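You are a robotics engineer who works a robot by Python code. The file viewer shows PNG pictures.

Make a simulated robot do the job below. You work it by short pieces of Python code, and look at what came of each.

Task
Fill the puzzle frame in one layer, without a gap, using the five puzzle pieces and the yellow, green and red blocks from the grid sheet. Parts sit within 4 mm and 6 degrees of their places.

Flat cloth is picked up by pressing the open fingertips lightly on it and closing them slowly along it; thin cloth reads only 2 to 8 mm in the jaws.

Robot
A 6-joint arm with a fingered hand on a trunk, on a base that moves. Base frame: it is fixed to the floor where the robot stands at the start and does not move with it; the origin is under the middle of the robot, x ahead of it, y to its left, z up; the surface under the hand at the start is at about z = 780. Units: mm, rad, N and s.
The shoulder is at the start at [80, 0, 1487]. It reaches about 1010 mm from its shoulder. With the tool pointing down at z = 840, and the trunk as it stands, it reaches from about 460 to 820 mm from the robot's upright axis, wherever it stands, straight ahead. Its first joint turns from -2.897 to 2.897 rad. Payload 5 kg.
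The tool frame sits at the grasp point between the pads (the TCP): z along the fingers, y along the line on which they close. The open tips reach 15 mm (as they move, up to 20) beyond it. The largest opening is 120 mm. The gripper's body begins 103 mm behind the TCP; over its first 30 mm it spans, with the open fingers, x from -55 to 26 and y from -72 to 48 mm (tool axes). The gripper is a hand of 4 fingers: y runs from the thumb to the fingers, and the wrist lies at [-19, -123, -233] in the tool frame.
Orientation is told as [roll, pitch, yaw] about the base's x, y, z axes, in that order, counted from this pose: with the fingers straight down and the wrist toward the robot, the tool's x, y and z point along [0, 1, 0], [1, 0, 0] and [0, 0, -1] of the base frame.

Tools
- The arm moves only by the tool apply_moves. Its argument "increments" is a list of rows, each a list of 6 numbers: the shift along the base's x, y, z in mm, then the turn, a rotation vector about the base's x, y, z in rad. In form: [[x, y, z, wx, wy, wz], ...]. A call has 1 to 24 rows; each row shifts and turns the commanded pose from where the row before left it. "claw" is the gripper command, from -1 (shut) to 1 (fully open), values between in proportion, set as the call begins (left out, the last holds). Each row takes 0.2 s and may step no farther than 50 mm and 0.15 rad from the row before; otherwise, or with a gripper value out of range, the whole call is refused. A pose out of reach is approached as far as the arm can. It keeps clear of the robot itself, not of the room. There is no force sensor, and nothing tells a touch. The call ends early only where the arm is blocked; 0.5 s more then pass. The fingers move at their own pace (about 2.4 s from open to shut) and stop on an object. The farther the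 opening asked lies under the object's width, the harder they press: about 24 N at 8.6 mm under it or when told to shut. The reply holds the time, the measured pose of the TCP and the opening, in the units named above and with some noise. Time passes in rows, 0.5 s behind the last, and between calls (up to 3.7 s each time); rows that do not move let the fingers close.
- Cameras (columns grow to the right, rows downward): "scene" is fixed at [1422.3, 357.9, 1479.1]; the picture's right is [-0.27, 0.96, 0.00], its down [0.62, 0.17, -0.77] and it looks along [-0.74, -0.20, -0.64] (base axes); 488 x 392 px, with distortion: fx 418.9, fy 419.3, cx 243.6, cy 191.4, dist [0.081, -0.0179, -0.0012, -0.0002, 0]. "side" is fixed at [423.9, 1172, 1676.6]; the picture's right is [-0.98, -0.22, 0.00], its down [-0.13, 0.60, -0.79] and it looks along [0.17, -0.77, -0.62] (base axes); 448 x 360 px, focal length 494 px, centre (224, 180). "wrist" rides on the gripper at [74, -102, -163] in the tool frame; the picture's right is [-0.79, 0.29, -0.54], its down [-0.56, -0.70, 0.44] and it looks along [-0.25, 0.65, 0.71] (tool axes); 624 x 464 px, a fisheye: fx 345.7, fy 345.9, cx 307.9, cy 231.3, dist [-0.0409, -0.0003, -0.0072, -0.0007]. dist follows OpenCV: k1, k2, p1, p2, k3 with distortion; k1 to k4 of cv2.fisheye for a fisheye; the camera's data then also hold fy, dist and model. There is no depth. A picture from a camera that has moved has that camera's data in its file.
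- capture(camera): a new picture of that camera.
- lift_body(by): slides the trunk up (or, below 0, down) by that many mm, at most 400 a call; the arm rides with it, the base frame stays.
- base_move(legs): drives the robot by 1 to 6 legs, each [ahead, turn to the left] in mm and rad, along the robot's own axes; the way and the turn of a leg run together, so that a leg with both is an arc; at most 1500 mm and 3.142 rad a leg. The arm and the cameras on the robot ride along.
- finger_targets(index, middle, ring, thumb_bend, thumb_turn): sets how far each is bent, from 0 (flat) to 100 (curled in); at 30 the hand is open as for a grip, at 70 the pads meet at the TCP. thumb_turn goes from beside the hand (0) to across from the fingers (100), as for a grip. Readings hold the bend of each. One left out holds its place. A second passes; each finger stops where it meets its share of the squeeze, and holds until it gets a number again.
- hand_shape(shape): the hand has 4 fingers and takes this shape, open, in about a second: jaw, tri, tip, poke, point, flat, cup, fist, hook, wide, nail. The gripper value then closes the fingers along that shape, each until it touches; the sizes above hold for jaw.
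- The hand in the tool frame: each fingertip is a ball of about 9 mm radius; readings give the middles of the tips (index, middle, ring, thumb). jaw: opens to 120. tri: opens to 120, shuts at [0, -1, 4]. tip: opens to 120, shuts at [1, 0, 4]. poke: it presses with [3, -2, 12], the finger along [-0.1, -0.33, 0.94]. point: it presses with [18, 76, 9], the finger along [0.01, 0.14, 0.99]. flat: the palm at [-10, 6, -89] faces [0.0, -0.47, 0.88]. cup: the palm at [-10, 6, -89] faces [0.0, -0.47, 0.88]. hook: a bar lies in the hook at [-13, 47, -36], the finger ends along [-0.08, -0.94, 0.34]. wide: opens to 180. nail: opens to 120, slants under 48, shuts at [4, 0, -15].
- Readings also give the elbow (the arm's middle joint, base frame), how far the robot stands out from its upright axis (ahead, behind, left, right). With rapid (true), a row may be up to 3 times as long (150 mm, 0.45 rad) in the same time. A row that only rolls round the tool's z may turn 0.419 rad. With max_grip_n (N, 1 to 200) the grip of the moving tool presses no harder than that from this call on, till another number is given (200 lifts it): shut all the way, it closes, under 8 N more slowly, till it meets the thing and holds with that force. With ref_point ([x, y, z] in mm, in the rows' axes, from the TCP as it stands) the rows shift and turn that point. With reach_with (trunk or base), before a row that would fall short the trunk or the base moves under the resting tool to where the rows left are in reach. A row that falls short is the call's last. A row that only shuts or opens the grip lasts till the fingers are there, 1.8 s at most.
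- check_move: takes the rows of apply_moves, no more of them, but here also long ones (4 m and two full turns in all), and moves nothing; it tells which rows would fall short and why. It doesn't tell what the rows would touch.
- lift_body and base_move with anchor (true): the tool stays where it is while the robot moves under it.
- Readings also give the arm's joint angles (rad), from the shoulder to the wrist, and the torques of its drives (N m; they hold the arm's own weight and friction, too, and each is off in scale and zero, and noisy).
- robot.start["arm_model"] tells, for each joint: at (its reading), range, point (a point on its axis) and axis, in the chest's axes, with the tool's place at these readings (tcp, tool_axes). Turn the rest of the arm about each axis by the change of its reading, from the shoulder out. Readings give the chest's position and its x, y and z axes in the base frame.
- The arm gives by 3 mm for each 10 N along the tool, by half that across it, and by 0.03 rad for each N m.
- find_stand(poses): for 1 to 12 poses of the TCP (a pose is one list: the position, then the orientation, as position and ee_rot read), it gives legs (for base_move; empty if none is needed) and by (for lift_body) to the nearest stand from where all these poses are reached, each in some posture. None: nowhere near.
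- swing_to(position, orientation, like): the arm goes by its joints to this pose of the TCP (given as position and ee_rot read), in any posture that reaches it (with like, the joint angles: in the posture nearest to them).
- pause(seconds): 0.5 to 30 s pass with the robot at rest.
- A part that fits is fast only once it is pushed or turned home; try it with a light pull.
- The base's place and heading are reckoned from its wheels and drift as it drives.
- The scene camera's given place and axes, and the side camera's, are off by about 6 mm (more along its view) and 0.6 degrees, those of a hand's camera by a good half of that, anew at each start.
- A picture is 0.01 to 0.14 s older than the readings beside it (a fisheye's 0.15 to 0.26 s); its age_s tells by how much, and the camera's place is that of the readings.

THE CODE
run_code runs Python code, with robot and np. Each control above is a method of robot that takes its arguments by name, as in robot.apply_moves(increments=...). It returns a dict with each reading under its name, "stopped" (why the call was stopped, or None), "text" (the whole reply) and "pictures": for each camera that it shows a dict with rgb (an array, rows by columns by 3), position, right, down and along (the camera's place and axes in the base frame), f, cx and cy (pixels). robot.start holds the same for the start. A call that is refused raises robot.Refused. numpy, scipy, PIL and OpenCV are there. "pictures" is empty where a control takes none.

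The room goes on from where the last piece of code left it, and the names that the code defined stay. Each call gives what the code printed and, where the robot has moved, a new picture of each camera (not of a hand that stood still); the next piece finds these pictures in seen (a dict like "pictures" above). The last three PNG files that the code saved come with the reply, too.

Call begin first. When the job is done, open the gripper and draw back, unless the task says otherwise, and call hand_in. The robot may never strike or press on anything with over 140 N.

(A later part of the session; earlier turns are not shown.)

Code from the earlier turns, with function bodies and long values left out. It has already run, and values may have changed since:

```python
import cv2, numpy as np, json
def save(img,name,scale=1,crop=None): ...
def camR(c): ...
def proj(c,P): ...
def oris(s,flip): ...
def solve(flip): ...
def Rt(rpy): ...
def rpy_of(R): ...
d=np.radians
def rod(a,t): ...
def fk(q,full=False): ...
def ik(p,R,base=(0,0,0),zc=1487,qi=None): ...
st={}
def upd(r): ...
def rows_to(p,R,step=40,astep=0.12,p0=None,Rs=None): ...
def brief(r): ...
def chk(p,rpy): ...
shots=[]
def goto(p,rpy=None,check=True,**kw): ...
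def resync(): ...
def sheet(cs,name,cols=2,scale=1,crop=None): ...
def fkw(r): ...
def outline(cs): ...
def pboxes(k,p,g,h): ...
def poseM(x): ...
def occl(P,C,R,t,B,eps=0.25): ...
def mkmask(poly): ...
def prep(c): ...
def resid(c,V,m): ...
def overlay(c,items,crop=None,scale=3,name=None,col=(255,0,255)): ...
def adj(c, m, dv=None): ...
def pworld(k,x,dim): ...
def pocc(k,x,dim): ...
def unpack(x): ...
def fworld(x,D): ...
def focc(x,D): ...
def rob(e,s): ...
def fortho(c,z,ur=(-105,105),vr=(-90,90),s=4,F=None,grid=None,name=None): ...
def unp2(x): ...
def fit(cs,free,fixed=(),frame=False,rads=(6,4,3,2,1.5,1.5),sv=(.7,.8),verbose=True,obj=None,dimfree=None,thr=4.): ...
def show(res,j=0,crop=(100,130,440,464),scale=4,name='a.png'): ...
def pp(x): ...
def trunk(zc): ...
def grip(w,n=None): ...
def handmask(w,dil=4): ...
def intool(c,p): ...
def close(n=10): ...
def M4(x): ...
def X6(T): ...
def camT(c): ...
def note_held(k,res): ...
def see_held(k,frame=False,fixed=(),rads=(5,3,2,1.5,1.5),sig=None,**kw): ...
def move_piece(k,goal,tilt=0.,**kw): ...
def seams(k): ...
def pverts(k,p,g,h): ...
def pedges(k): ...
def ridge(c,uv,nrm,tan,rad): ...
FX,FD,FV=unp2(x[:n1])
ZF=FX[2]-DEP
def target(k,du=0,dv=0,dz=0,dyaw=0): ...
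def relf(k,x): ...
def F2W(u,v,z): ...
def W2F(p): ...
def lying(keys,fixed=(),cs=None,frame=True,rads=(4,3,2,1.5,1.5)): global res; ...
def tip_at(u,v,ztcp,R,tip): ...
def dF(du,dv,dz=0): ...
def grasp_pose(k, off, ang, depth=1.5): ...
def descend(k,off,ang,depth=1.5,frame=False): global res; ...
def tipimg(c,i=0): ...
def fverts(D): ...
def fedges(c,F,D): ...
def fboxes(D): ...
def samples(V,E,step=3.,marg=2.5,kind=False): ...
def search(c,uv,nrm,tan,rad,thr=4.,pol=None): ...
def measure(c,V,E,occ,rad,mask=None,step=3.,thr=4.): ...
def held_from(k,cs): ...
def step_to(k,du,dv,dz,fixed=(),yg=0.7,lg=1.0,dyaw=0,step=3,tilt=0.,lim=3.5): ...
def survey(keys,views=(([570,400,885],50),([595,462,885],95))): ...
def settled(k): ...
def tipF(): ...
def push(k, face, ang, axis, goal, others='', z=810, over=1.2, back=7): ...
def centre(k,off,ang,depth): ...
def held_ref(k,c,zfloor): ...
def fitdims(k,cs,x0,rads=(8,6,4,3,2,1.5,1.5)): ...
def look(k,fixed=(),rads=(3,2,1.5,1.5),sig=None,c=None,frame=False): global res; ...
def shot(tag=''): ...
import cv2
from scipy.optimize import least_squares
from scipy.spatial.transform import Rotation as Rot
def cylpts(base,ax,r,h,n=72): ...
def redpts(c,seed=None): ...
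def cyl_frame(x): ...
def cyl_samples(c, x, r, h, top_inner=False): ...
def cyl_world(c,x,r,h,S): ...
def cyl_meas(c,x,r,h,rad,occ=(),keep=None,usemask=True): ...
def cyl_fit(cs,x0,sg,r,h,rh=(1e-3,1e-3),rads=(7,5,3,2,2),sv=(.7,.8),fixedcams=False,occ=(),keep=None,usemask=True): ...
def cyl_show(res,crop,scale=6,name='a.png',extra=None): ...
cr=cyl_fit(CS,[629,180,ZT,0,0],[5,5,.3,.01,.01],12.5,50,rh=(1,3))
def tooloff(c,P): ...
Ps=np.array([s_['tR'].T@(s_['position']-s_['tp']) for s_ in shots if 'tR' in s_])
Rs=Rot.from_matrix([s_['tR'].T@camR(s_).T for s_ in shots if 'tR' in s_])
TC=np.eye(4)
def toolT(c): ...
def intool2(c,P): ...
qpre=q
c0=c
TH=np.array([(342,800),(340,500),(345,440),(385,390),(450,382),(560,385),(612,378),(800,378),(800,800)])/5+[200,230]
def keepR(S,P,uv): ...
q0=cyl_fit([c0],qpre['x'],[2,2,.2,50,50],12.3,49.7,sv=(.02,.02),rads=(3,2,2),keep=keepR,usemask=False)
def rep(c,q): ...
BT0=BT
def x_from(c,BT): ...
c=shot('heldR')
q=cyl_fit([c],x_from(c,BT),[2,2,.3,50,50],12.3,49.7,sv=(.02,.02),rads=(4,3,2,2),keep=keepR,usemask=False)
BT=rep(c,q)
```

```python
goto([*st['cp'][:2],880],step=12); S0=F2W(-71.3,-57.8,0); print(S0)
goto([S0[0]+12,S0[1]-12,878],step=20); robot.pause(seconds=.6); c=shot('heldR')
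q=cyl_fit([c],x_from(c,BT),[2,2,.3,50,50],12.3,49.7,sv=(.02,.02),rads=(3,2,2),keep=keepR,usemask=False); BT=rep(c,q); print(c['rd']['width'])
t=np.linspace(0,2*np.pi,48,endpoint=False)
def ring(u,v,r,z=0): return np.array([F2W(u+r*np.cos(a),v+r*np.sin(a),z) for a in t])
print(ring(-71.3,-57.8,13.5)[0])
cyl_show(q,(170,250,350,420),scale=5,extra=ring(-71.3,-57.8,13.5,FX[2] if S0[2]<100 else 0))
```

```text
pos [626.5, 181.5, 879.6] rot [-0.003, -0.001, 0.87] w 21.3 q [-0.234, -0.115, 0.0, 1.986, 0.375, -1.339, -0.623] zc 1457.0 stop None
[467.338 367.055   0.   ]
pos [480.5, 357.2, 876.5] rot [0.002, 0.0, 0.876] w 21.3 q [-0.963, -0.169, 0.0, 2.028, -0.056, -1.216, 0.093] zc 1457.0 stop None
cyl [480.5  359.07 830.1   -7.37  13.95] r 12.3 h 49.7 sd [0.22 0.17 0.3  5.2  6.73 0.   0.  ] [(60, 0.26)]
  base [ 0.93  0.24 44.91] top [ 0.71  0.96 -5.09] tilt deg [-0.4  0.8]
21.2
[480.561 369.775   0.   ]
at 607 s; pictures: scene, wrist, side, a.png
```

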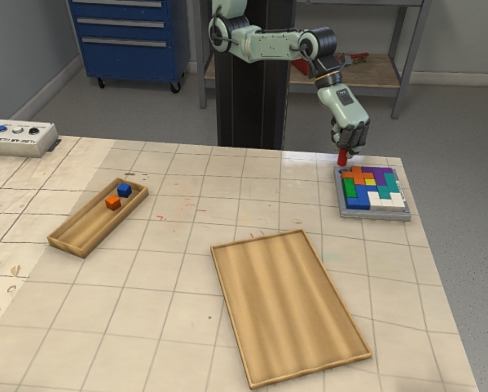

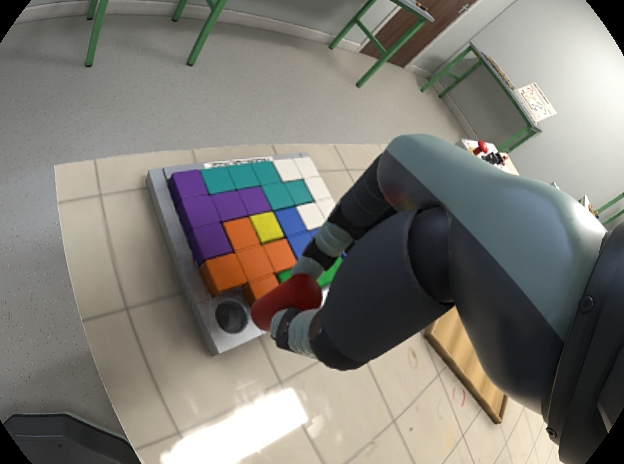

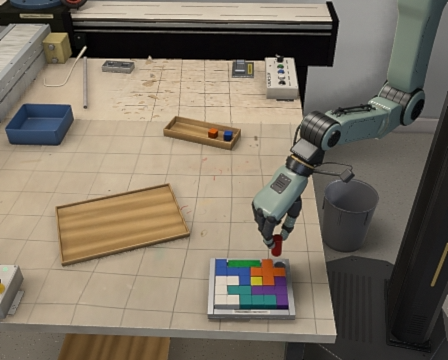

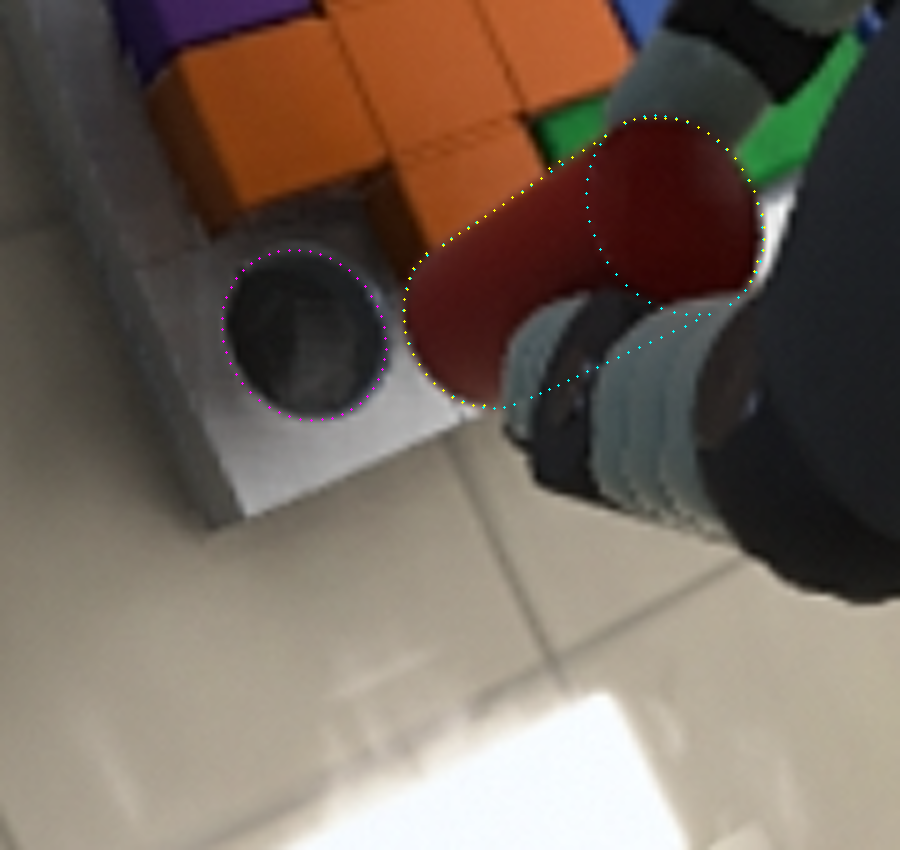

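```python
def sock_fit(cc,qc,r0=13.1,ctr=None,freer=False):
    ctr=S0[:2].copy() if ctr is None else ctr; tt=np.linspace(0,2*np.pi,72,endpoint=False); U=np.c_[np.cos(tt),np.sin(tt),0*tt]; x=np.r_[ctr,r0]
    b,tp_=cylpts(qc['x'][:3],cyl_frame(qc['x'])[0],12.3,49.7); hull=cv2.convexHull(proj(cc,np.r_[b,tp_]).astype(np.float32))
    for rad in (4,2.5,1.5):
        P=np.r_[x[:2],FX[2]]+x[2]*U; uv=proj(cc,P); tan=proj(cc,P+.3*np.cross([0,0,1],U))-uv; tan/=np.linalg.norm(tan,axis=1)[:,None]; nrm=np.c_[-tan[:,1],tan[:,0]]
        ok=np.array([cv2.pointPolygonTest(hull,(float(u[0]),float(u[1])),True)<-2.2 for u in uv])&keepR(None,None,uv)
        off,g,good=search(cc,uv,nrm,tan,rad,4.); ok&=good; e=(uv+nrm*off[:,None])[ok]; n_=nrm[ok]
        if ok.sum()<8: print('few rim points'); return None
        f=lambda x:((proj(cc,np.r_[x[:2],FX[2]]+x[2]*U[ok])-e)*n_).sum(1)
        x=least_squares(lambda x:np.r_[rob(f(x),rad/5)*1.5,(x[2]-r0)/(1 if freer else .02),(x[:2]-ctr)/2],x).x
    print('  socket',x.round(2),'n',ok.sum(),'rms',np.sqrt(np.mean(f(x)**2)).round(2)); return x,np.r_[x[:2],FX[2]]+x[2]*U
RS=13.1
def lookR(freer=False,show_=True):
    global BT,q,c,sk,E
    robot.pause(seconds=.5); c=shot('heldR')
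    q=cyl_fit([c],x_from(c,BT0),[1.5,1.5,.15,40,40],12.3,49.7,sv=(.02,.02),rads=(3,2,1.5),keep=keepR,usemask=False); BT=rep(c,q)
    sk=sock_fit(q['cc'][0],q,RS,freer=freer)
    ctr=S0[:2] if sk is None else sk[0][:2]; E=np.r_[q['x'][:2]-ctr,q['x'][2]-FX[2]]
    print('  REL base-socket xy,z',E.round(2),'w',c['rd']['width'],'fk z',fkw(c['rd'])[0].round(1),'cp',st['cp'].round(1),'tq',c['rd']['joint torques'])
    if show_: cyl_show(q,(210,255,340,385),scale=7,extra=None if sk is None else sk[1])
    return E
sk=sock_fit(q['cc'][0],q,13.3,freer=True); RS=sk[0][2]
E=np.r_[q['x'][:2]-sk[0][:2],q['x'][2]-FX[2]]; print(E)
goto(st['cp']-[E[0],E[1],0],step=6); goto(st['cp']-[0,0,12],step=4); lookR(True)
```

```text
socket [467.73 366.73  13.13] n 72 rms 0.36
[12.766 -7.662 31.243]
pos [467.3, 364.3, 874.5] rot [0.0, 0.0, 0.876] w 21.2 q [-1.011, -0.173, 0.0, 2.03, -0.087, -1.218, 0.14] zc 1457.0 stop None
pos [468.3, 365.7, 862.6] rot [0.002, 0.0, 0.876] w 21.2 q [-1.011, -0.176, 0.0, 1.998, -0.087, -1.183, 0.143] zc 1457.0 stop None
cyl [466.73 366.85 819.45  -6.95  14.75] r 12.3 h 49.7 sd [0.2  0.21 0.15 5.99 6.58 0.   0.  ] [(60, 0.35)]
  base [ 0.98  0.28 44.9 ] top [ 0.71  0.96 -5.1 ] tilt deg [-0.4  0.8]
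  socket [466.9  367.47  13.35] n 42 rms 0.24
Traceback (most recent call last):
  File "code92", line 24, in <module>
    goto(st['cp']-[E[0],E[1],0],step=6); goto(st['cp']-[0,0,12],step=4); lookR(True)
                                                                         ~~~~~^^^^^^
  File "code92", line 19, in lookR
    print('  REL base-socket xy,z',E.round(2),'w',c['rd']['width'],'fk z',fkw(c['rd'])[0].round(1),'cp',st['cp'].round(1),'tq',c['rd']['joint torques'])
                                                                          ~~~^^^^^^^^^
  File "code11", line 3, in fkw
    T=fk(np.array(r['joint angles'])); Rc=np.array(r['chest axes']).T
  File "code5", line 11, in fk
    R=rod(axs[j]/np.linalg.norm(axs[j]),q[j]-q0[j]); A=np.eye(4); A[:3,:3]=R; A[:3,3]=pts[j]-R@pts[j]; T=T@A
                                             ~~^^^
KeyError: 0
at 610 s; pictures: scene, wrist, side
```

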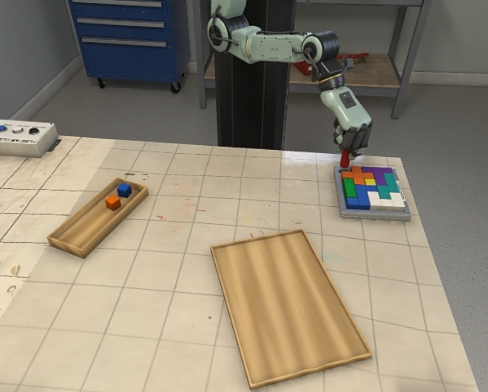

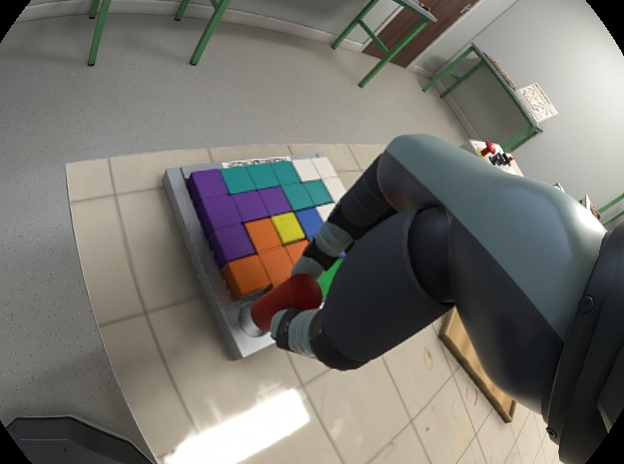

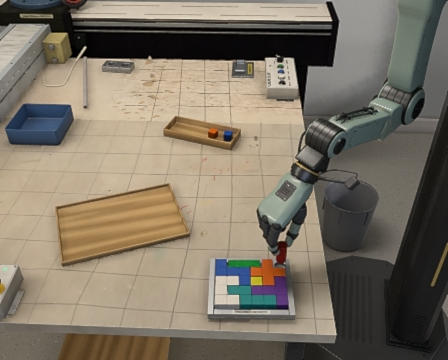

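```python
am=robot.start['arm_model']; print(type(am), list(am)[:6] if isinstance(am,dict) else len(am))
J=am['joints'] if isinstance(am,dict) and 'joints' in am else am
try:
    q0=np.array([j['at'] for j in J]); print(q0, fkw(st['r'])[0])
except Exception as e:
    print('no fk',e); fkw=lambda r:(np.array(r['position']),None)
RS=13.2
goto(st['cp']+[0.1,0.4,-12],step=3); lookR()
```

```text
<class 'dict'> ['at', 'range', 'point', 'axis', 'slides', 'tcp']
no fk string indices must be integers, not 'str'
pos [468.1, 364.8, 851.5] rot [0.002, 0.0, 0.876] w 21.2 q [-1.011, -0.18, 0.0, 1.967, -0.089, -1.148, 0.147] zc 1457.0 stop None
cyl [467.27 366.06 807.52  -9.04  17.45] r 12.3 h 49.7 sd [0.19 0.2  0.15 5.83 6.51 0.   0.  ] [(59, 0.35)]
  base [ 0.99  0.22 44.9 ] top [ 0.69  1.06 -5.09] tilt deg [-0.5  1. ]
  socket [467.55 366.18  13.2 ] n 34 rms 0.3
  REL base-socket xy,z [-0.28 -0.12  8.66] w 21.2 fk z [468.1 364.7 851.6] cp [466.7 363.1 854. ] tq [-0.37, 6.76, 0.3, 10.43, -0.08, 1.48, 0.07]
at 612 s; pictures: scene, wrist, side, a.png
```

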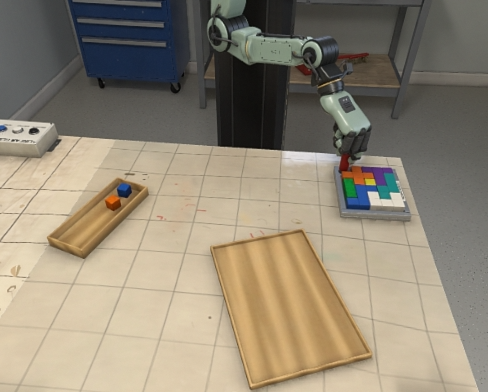

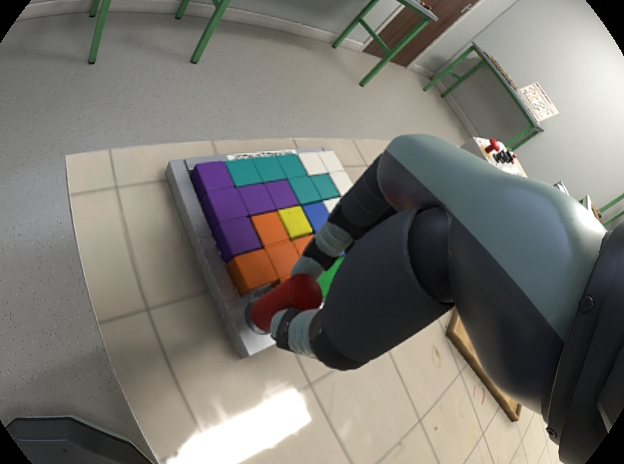

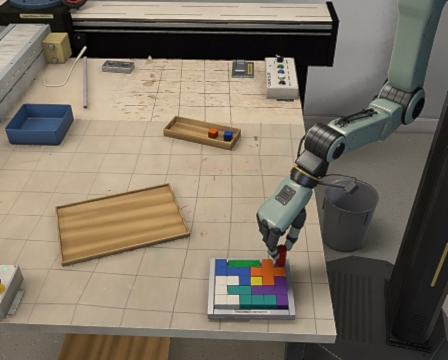

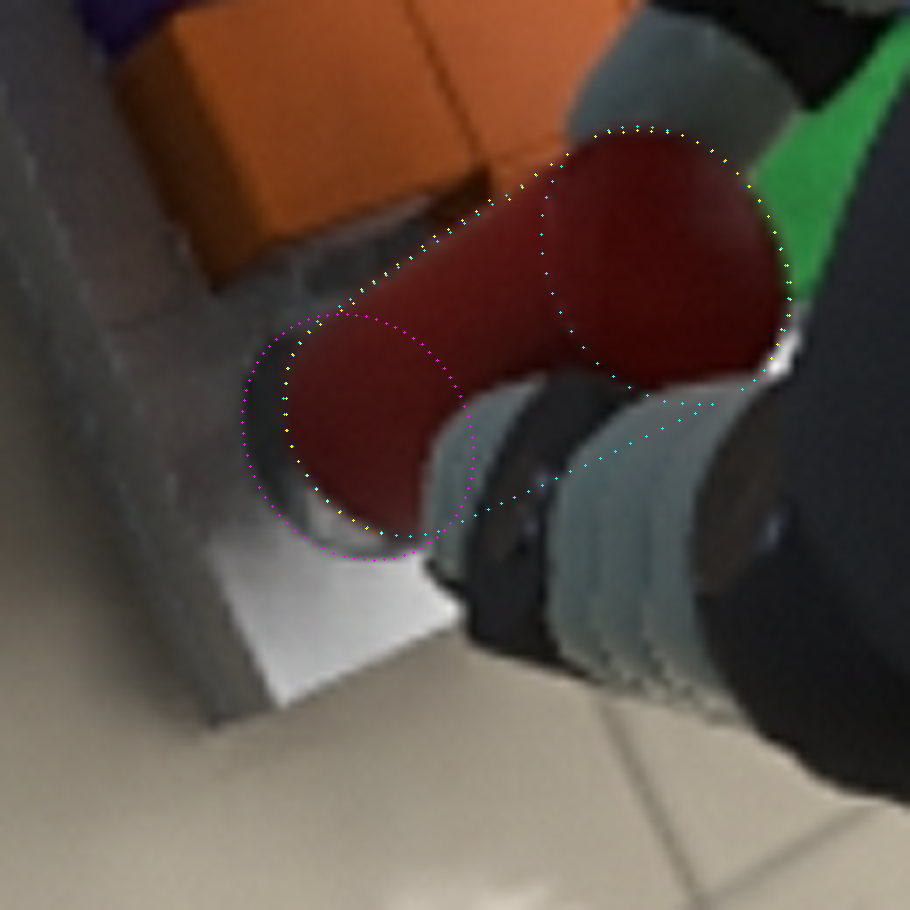

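```python
goto(st['cp']+[0.15,0.05,-6.5],step=2); lookR()
```

```text
pos [467.9, 365.6, 845.6] rot [0.002, 0.002, 0.876] w 21.2 q [-1.014, -0.178, 0.0, 1.948, -0.093, -1.129, 0.152] zc 1457.0 stop None
cyl [466.46 366.56 800.34  -8.18  17.49] r 12.3 h 49.7 sd [0.19 0.18 0.15 5.71 7.1  0.   0.  ] [(56, 0.42)]
  base [ 1.01  0.25 44.9 ] top [ 0.74  1.11 -5.09] tilt deg [-0.5  1. ]
few rim points
  REL base-socket xy,z [-0.88 -0.5   1.48] w 21.2 fk z [467.9 365.5 845.7] cp [466.8 363.2 847.5] tq [-0.49, 6.9, -0.09, 10.24, -0.1, 1.43, 0.09]
at 614 s; pictures: scene, wrist, side, a.png
```

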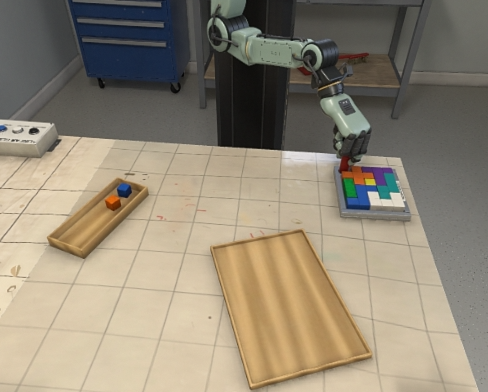

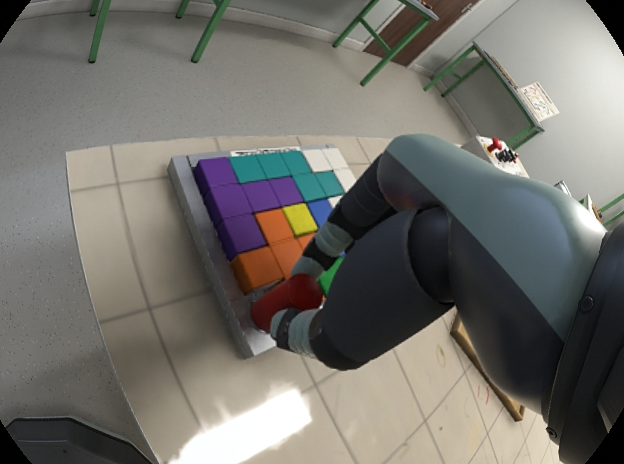

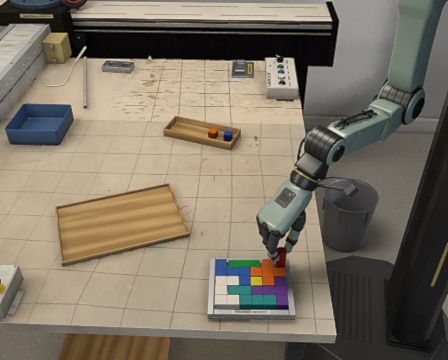

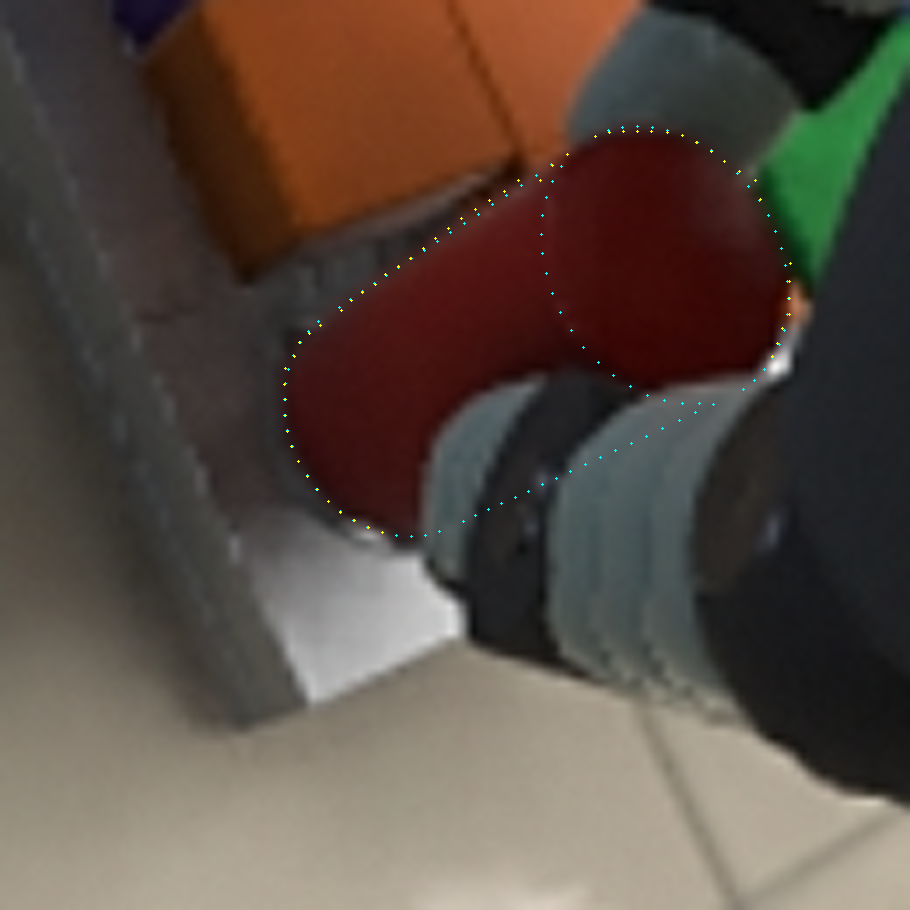

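```python
goto(st['cp']+[0.2,0.0,-4.5],step=1); lookR()
```

```text
pos [467.6, 364.2, 839.8] rot [0.002, 0.0, 0.876] w 21.2 q [-1.012, -0.182, 0.0, 1.937, -0.091, -1.115, 0.15] zc 1457.0 stop None
cyl [467.15 365.24 795.8    1.84  14.51] r 12.3 h 49.7 sd [0.22 0.22 0.15 6.51 7.23 0.   0.  ] [(60, 0.56)]
  base [ 1.24  0.68 44.91] top [ 0.69  1.01 -5.09] tilt deg [0.1 0.8]
few rim points
  REL base-socket xy,z [-0.19 -1.81 -3.06] w 21.2 fk z [467.6 364.2 839.9] cp [467.  363.2 843. ] tq [-0.31, 6.68, 0.2, 10.22, -0.06, 1.36, 0.09]
at 617 s; pictures: scene, wrist, side, a.png
```

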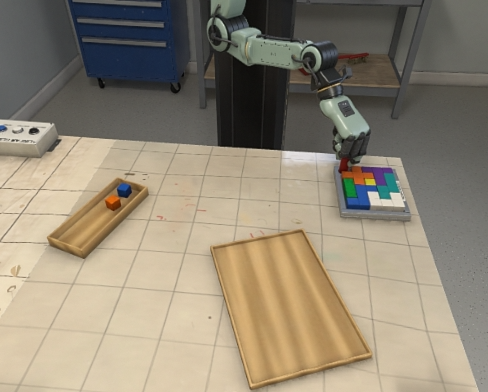

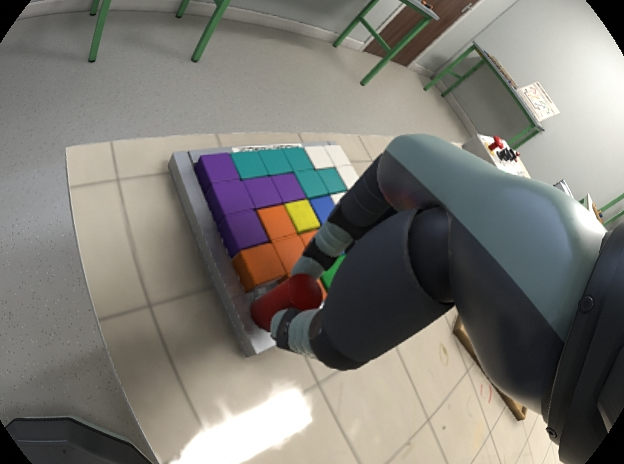

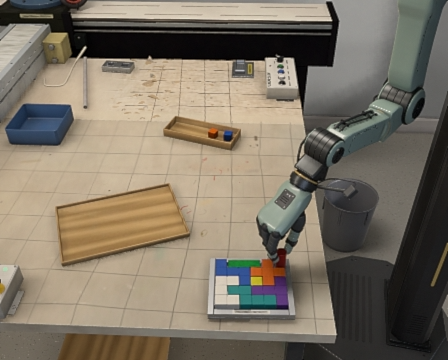

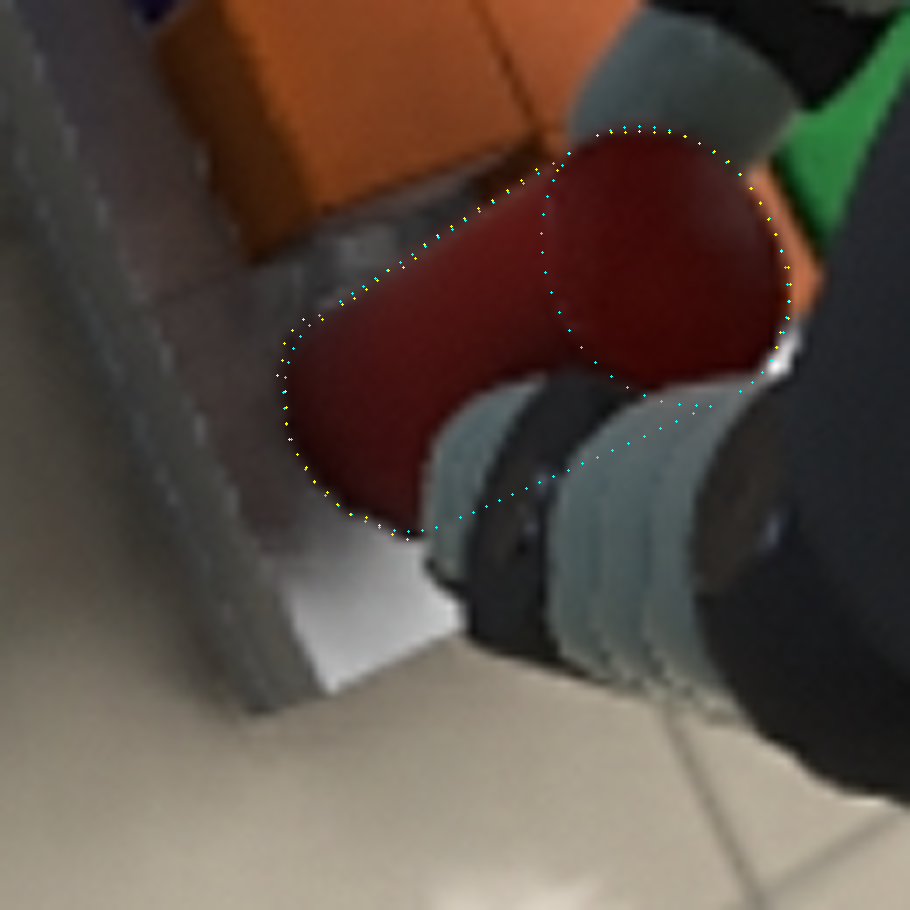

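```python
goto(st['cp']+[0.0,0.4,-4],step=1); lookR(show_=False)
if abs(BT[1][2]-BT0[1][2])<.5 and abs(c['rd']['joint torques'][3]-10.2)<1:
    goto(st['cp']+[0.0,0.0,-4],step=1); lookR()
```

```text
pos [468.1, 364.9, 836.8] rot [0.002, 0.0, 0.876] w 23.6 q [-1.012, -0.182, 0.0, 1.927, -0.091, -1.107, 0.152] zc 1457.0 stop None
cyl [468.36 366.37 791.58  18.55 -33.75] r 12.3 h 49.7 sd [0.24 0.21 0.15 6.12 6.93 0.   0.  ] [(59, 0.5)]
  base [ 0.25  2.41 44.89] top [ 1.04  0.45 -5.07] tilt deg [ 1.1 -1.9]
few rim points
  REL base-socket xy,z [ 1.02 -0.69 -7.28] w 23.5 fk z [468.  364.9 836.9] cp [467.  363.6 839. ] tq [-0.5, 7.06, 0.42, 10.43, -0.09, 1.46, 0.08]
pos [467.4, 365.2, 832.8] rot [0.002, 0.0, 0.876] w 23.5 q [-1.011, -0.182, 0.0, 1.916, -0.091, -1.096, 0.152] zc 1457.0 stop None
cyl [471.25 368.72 788.52  41.32 -79.22] r 12.3 h 49.7 sd [0.26 0.23 0.15 6.2  6.95 0.   0.  ] [(58, 0.48)]
  base [-0.55  4.44 44.89] top [ 1.2   0.28 -4.91] tilt deg [ 2.4 -4.5]
few rim points
  REL base-socket xy,z [  3.92   1.66 -10.34] w 23.5 fk z [467.4 365.1 832.7] cp [467.  363.6 835. ] tq [-0.18, 6.63, -0.12, 10.31, -0.11, 1.45, 0.04]
at 621 s; pictures: scene, wrist, side, a.png
```

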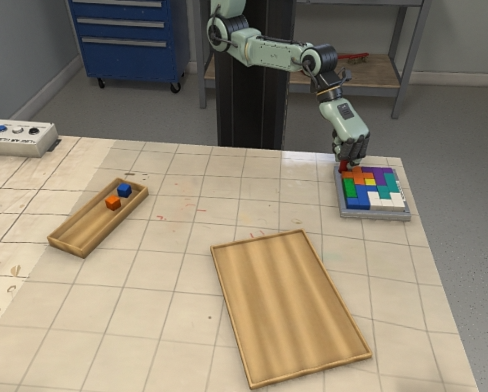

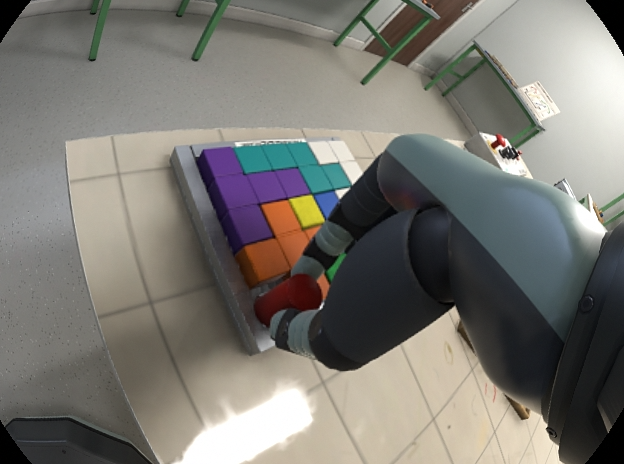

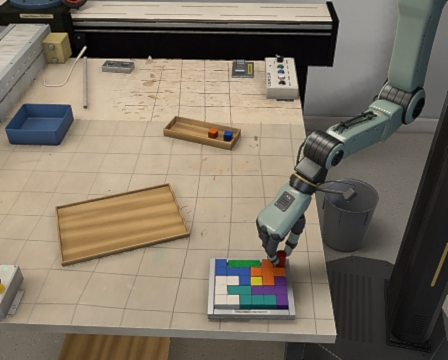

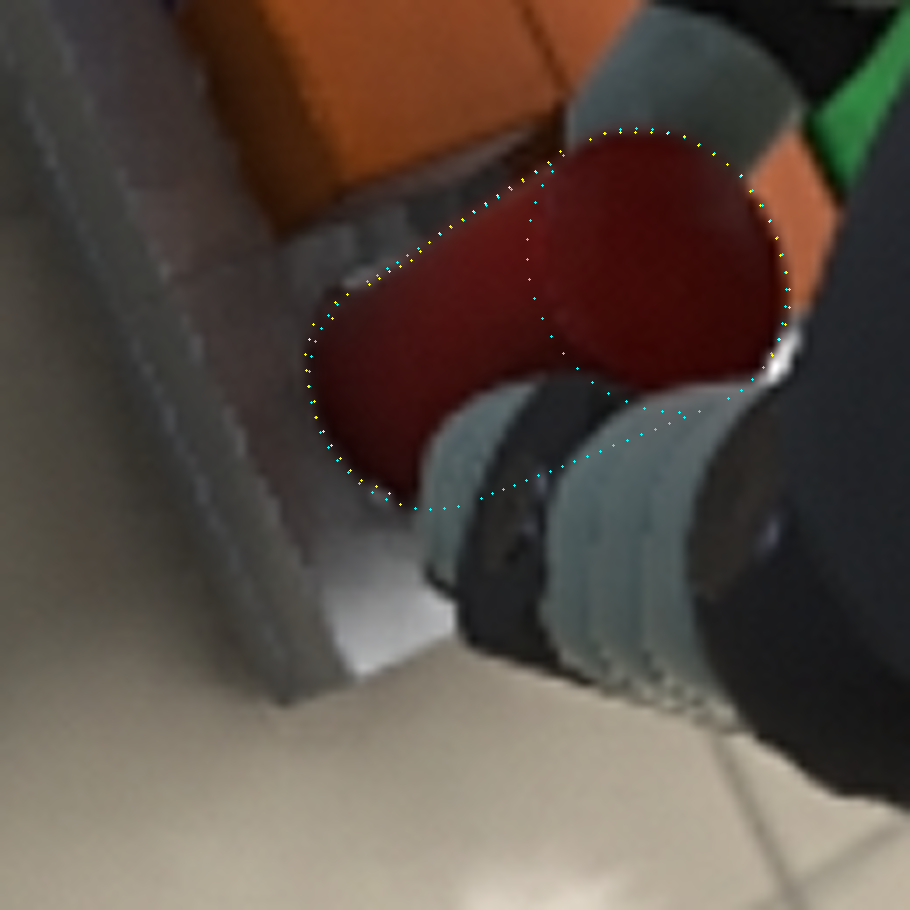

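```python
grip(46); robot.pause(seconds=.5)
goto(st['cp']+[0,0,24],step=5); goto([*st['cp'][:2],892],step=15); grip(100)
def keepTop(S,P,uv): return P[:,2]>FX[2]+4
CS=[]
for p,y in [((480,372,888),50),((500,360,888),12),((490,400,888),95)]:
    goto(p,[0,0,d(y)],quiet=True); robot.pause(seconds=0.6); CS.append(shot('final'))
cf=cyl_fit(CS,[467.3,366.8,ZF,0,0],[2,2,4,40,40],12.3,49.7,keep=keepTop,rads=(5,3,2,2))
print('top z',cf['x'][2]+49.7,'expected',ZF+49.7,'frame coords of axis at rim',W2F(cf['x'][:3]+11*cyl_frame(cf['x'])[0]))
cyl_show(cf,(170,270,320,420),scale=4)
```

```text
w 46.4 [-0.4, 31.5, 5.6] [0.5, -33.6, 3.4] None
pos [468.4, 366.3, 857.6] rot [0.002, 0.0, 0.876] w 46.4 q [-1.012, -0.176, 0.0, 1.981, -0.089, -1.164, 0.147] zc 1457.0 stop None
pos [467.1, 364.9, 890.7] rot [0.002, 0.0, 0.876] w 46.4 q [-1.012, -0.164, 0.0, 2.068, -0.086, -1.264, 0.136] zc 1457.0 stop None
w 99.5 [0.0, 59.2, 5.2] [-0.1, -59.7, 2.9] None
cyl [466.72 366.3  787.77 -10.4   -0.81] r 12.3 h 49.7 sd [0.57 0.49 0.84 5.96 8.06 0.   0.  ] [(52, 0.29), (52, 0.43), (50, 0.65)]
top z 837.4698063721789 expected 837.3577173721175 frame coords of axis at rim [-72.042 -58.3  ]
at 637 s; pictures: scene, wrist, side, a.png
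```

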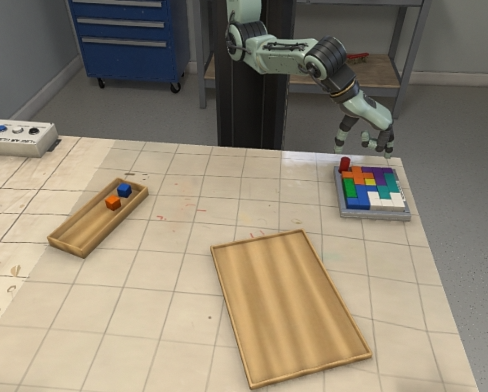

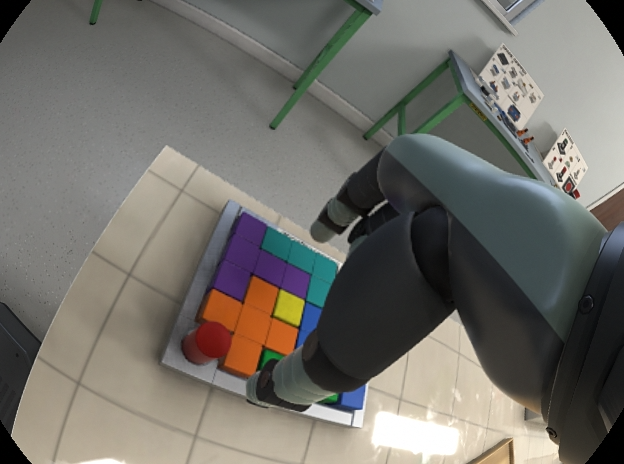

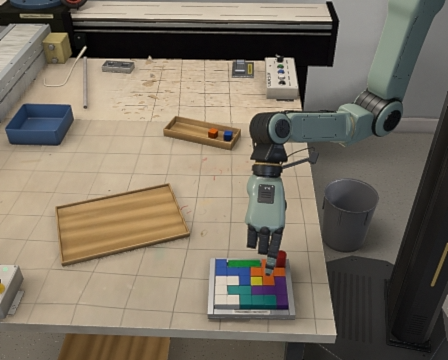

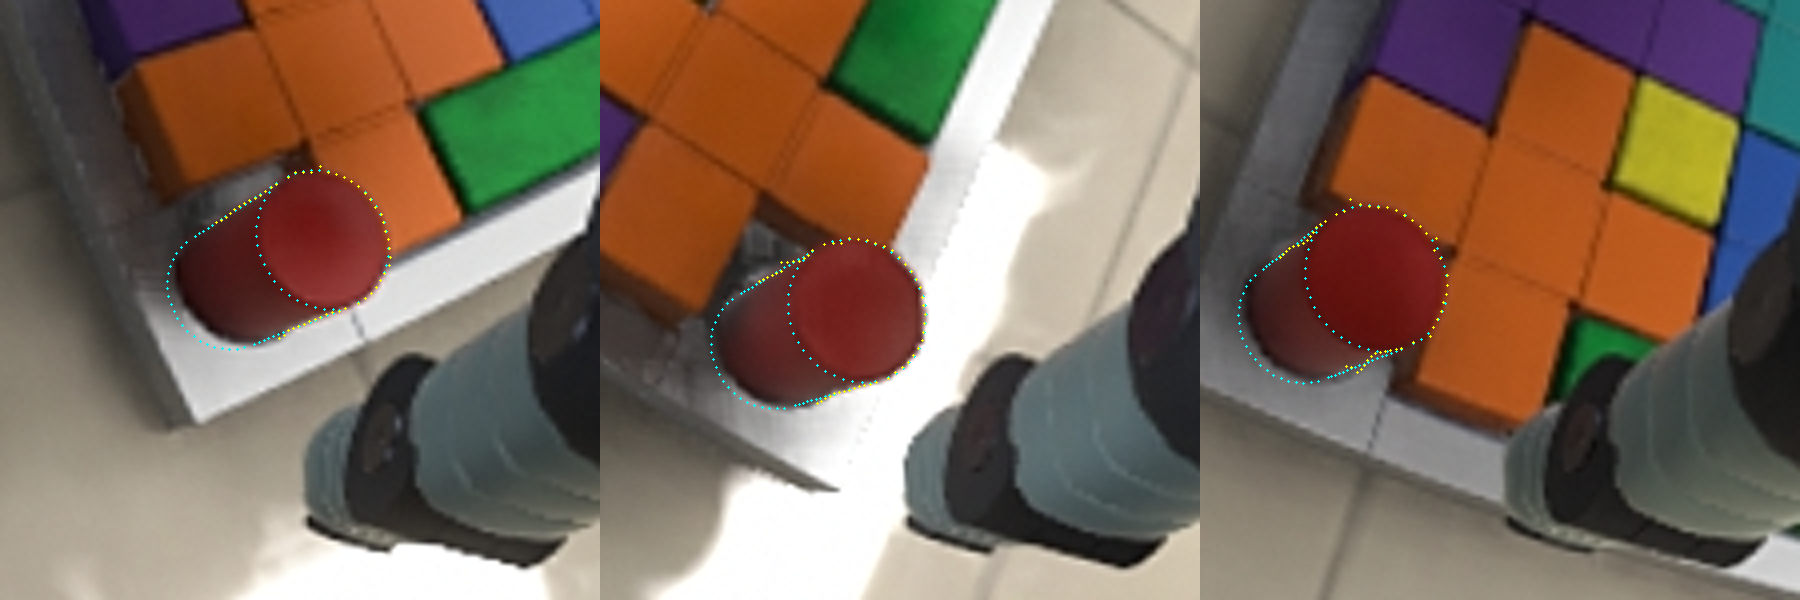

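```python
survey('TXNZUYG',views=(([570,400,888],50),([595,462,888],95)))
goto([610,260,888],[0,0,d(70)],quiet=True); goto([590,230,850],quiet=True); robot.pause(seconds=.6); c=shot('final')
save(c['rgb'],'b.png',scale=4,crop=(30,0,330,200))
```

```text
0T:n141/0.64 0X:n133/0.47 0N:n175/0.62 0Z:n169/0.69 0U:n178/0.32 0Y:n31/0.28 0G:n93/0.61 0F:n253/0.18 1T:n171/0.61 1X:n139/0.43 1N:n166/0.51 1Z:n154/0.66 1U:n170/0.36 1Y:n35/0.32 1G:n52/0.64 1F:n288/0.31 dv [[-0.9, -0.2, -0.7, -0.1, -0.2, 0.4], [0.0, 0.7, -0.6, -0.1, -0.9, 0.6]]
   LIES T [ 0.35 -1.55  0.98 -0.33  0.07  0.01]
   LIES X [ 0.01 -0.31 -0.21 -0.59 -0.04  0.03]
   LIES N [-0.17 -0.42  0.    1.08 -0.07 -0.06]
   LIES Z [-0.6   0.51 -0.12  1.92  0.04  0.01]
   LIES U [-0.96  0.02 -0.25  0.6  -0.02  0.01]
   LIES Y [ 0.19  0.52 -0.15  0.3  -0.    0.  ]
   LIES G [-0.55  1.34  0.47  1.42 -0.01  0.03]
at 646 s; pictures: scene, wrist, side, a.png, b.png
```

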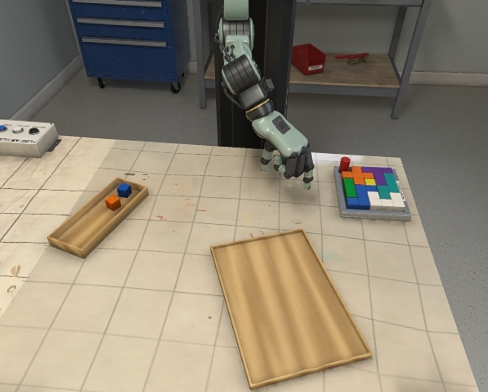

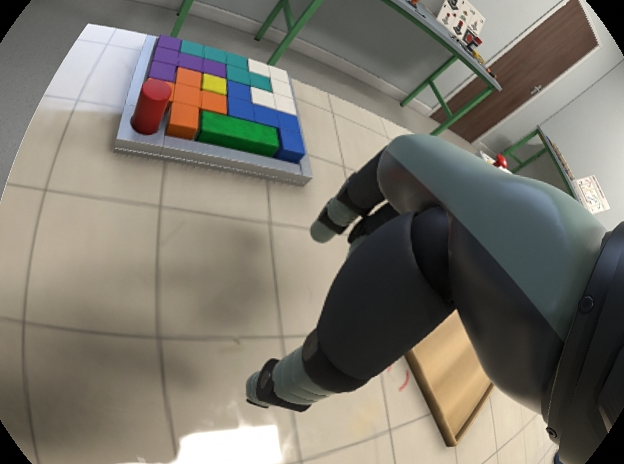

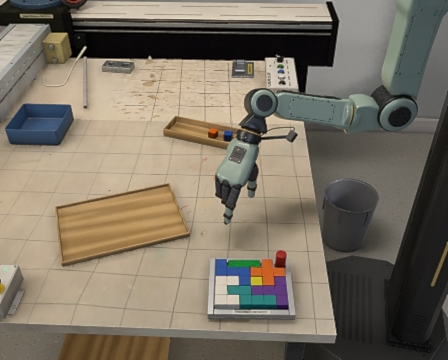

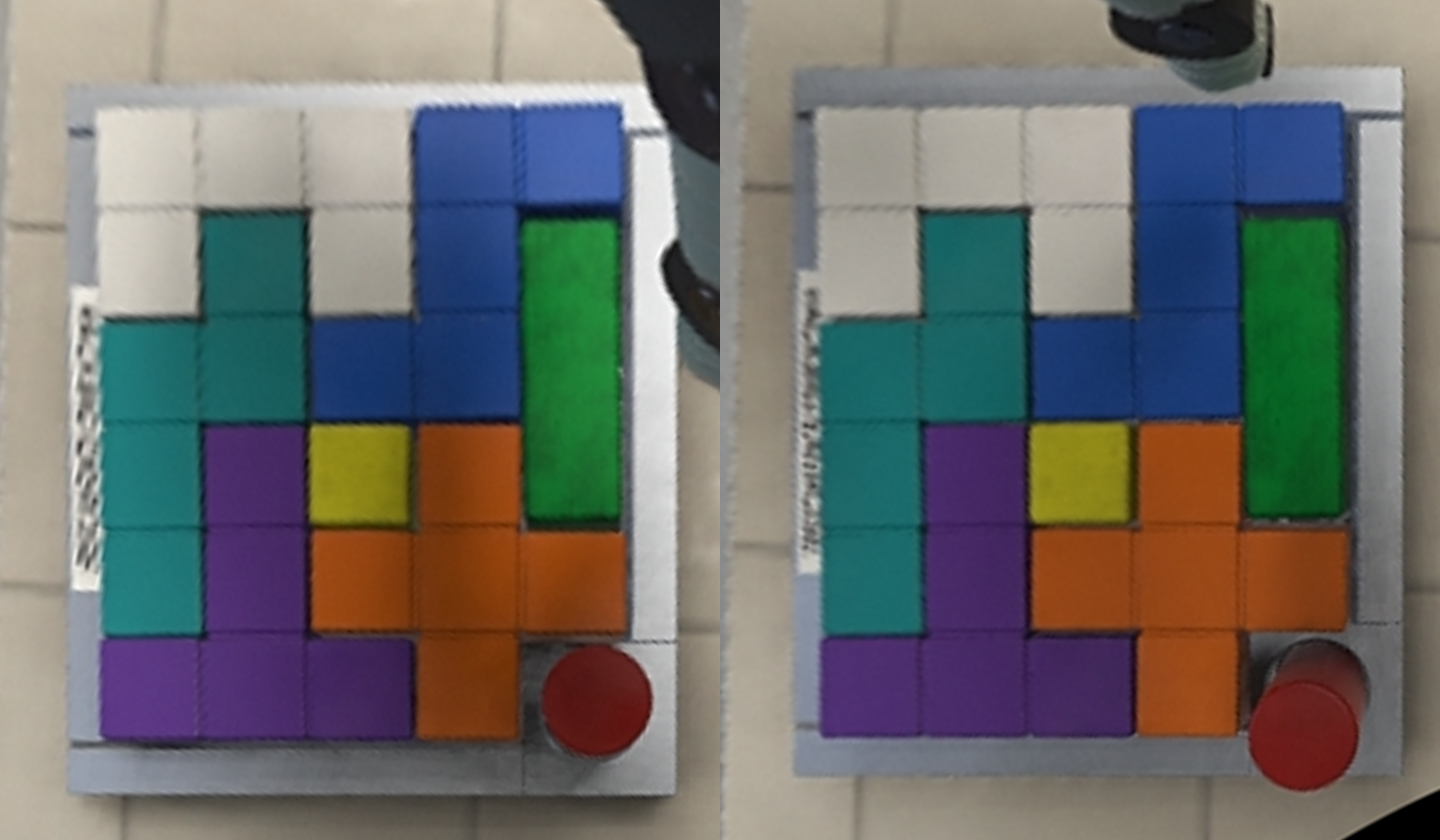

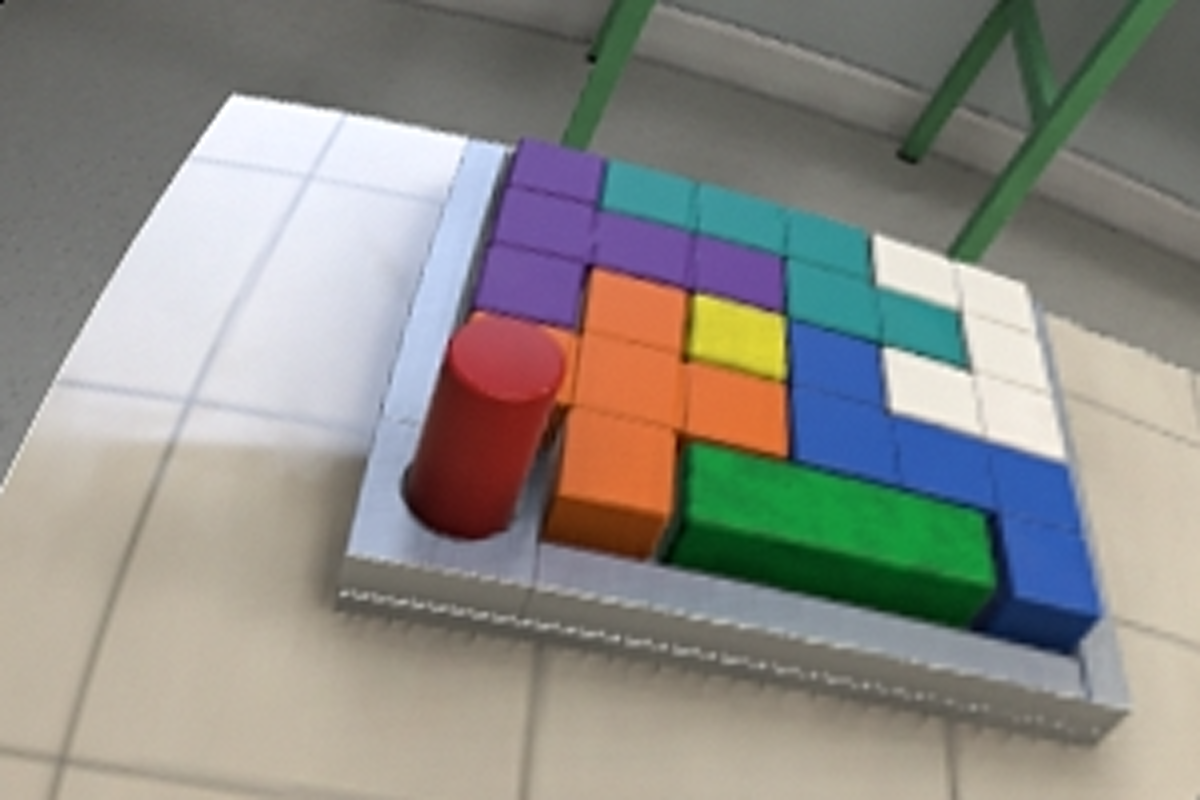

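```python
goto([600,200,1000],step=30); r=upd(robot.apply_moves(increments=[[0.]*6]*3,claw=1)); r=robot.pause(seconds=2); print(r['position'],r['width'])
```

```text
pos [601.2, 203.3, 996.8] rot [0.0, -0.004, 1.224] w 99.8 q [-0.237, 0.037, 0.0, 2.196, 0.545, -1.799, -0.74] zc 1457.2 stop None
[601.2, 203.2, 996.7] 112.4
at 656 s; pictures: scene, wrist, side
```

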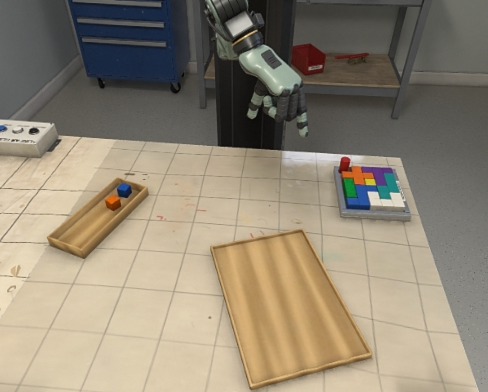

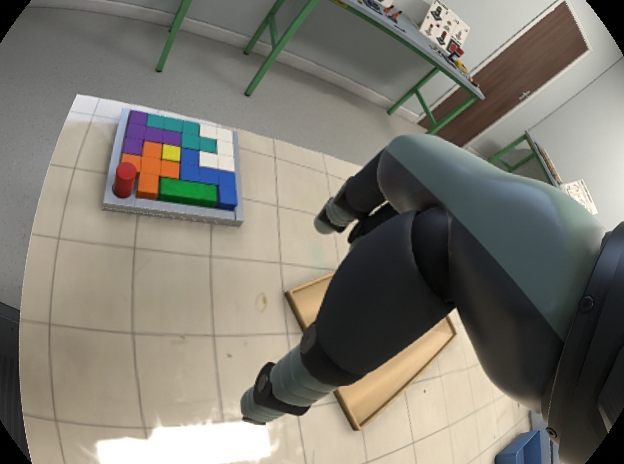

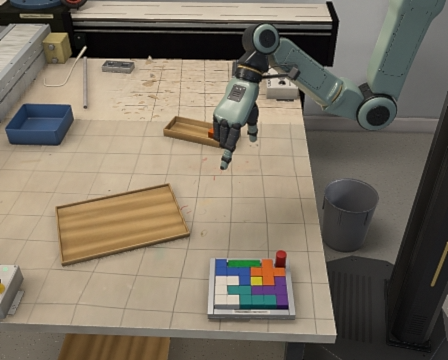

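Request:
hand_in()

```text
Handed in.
```

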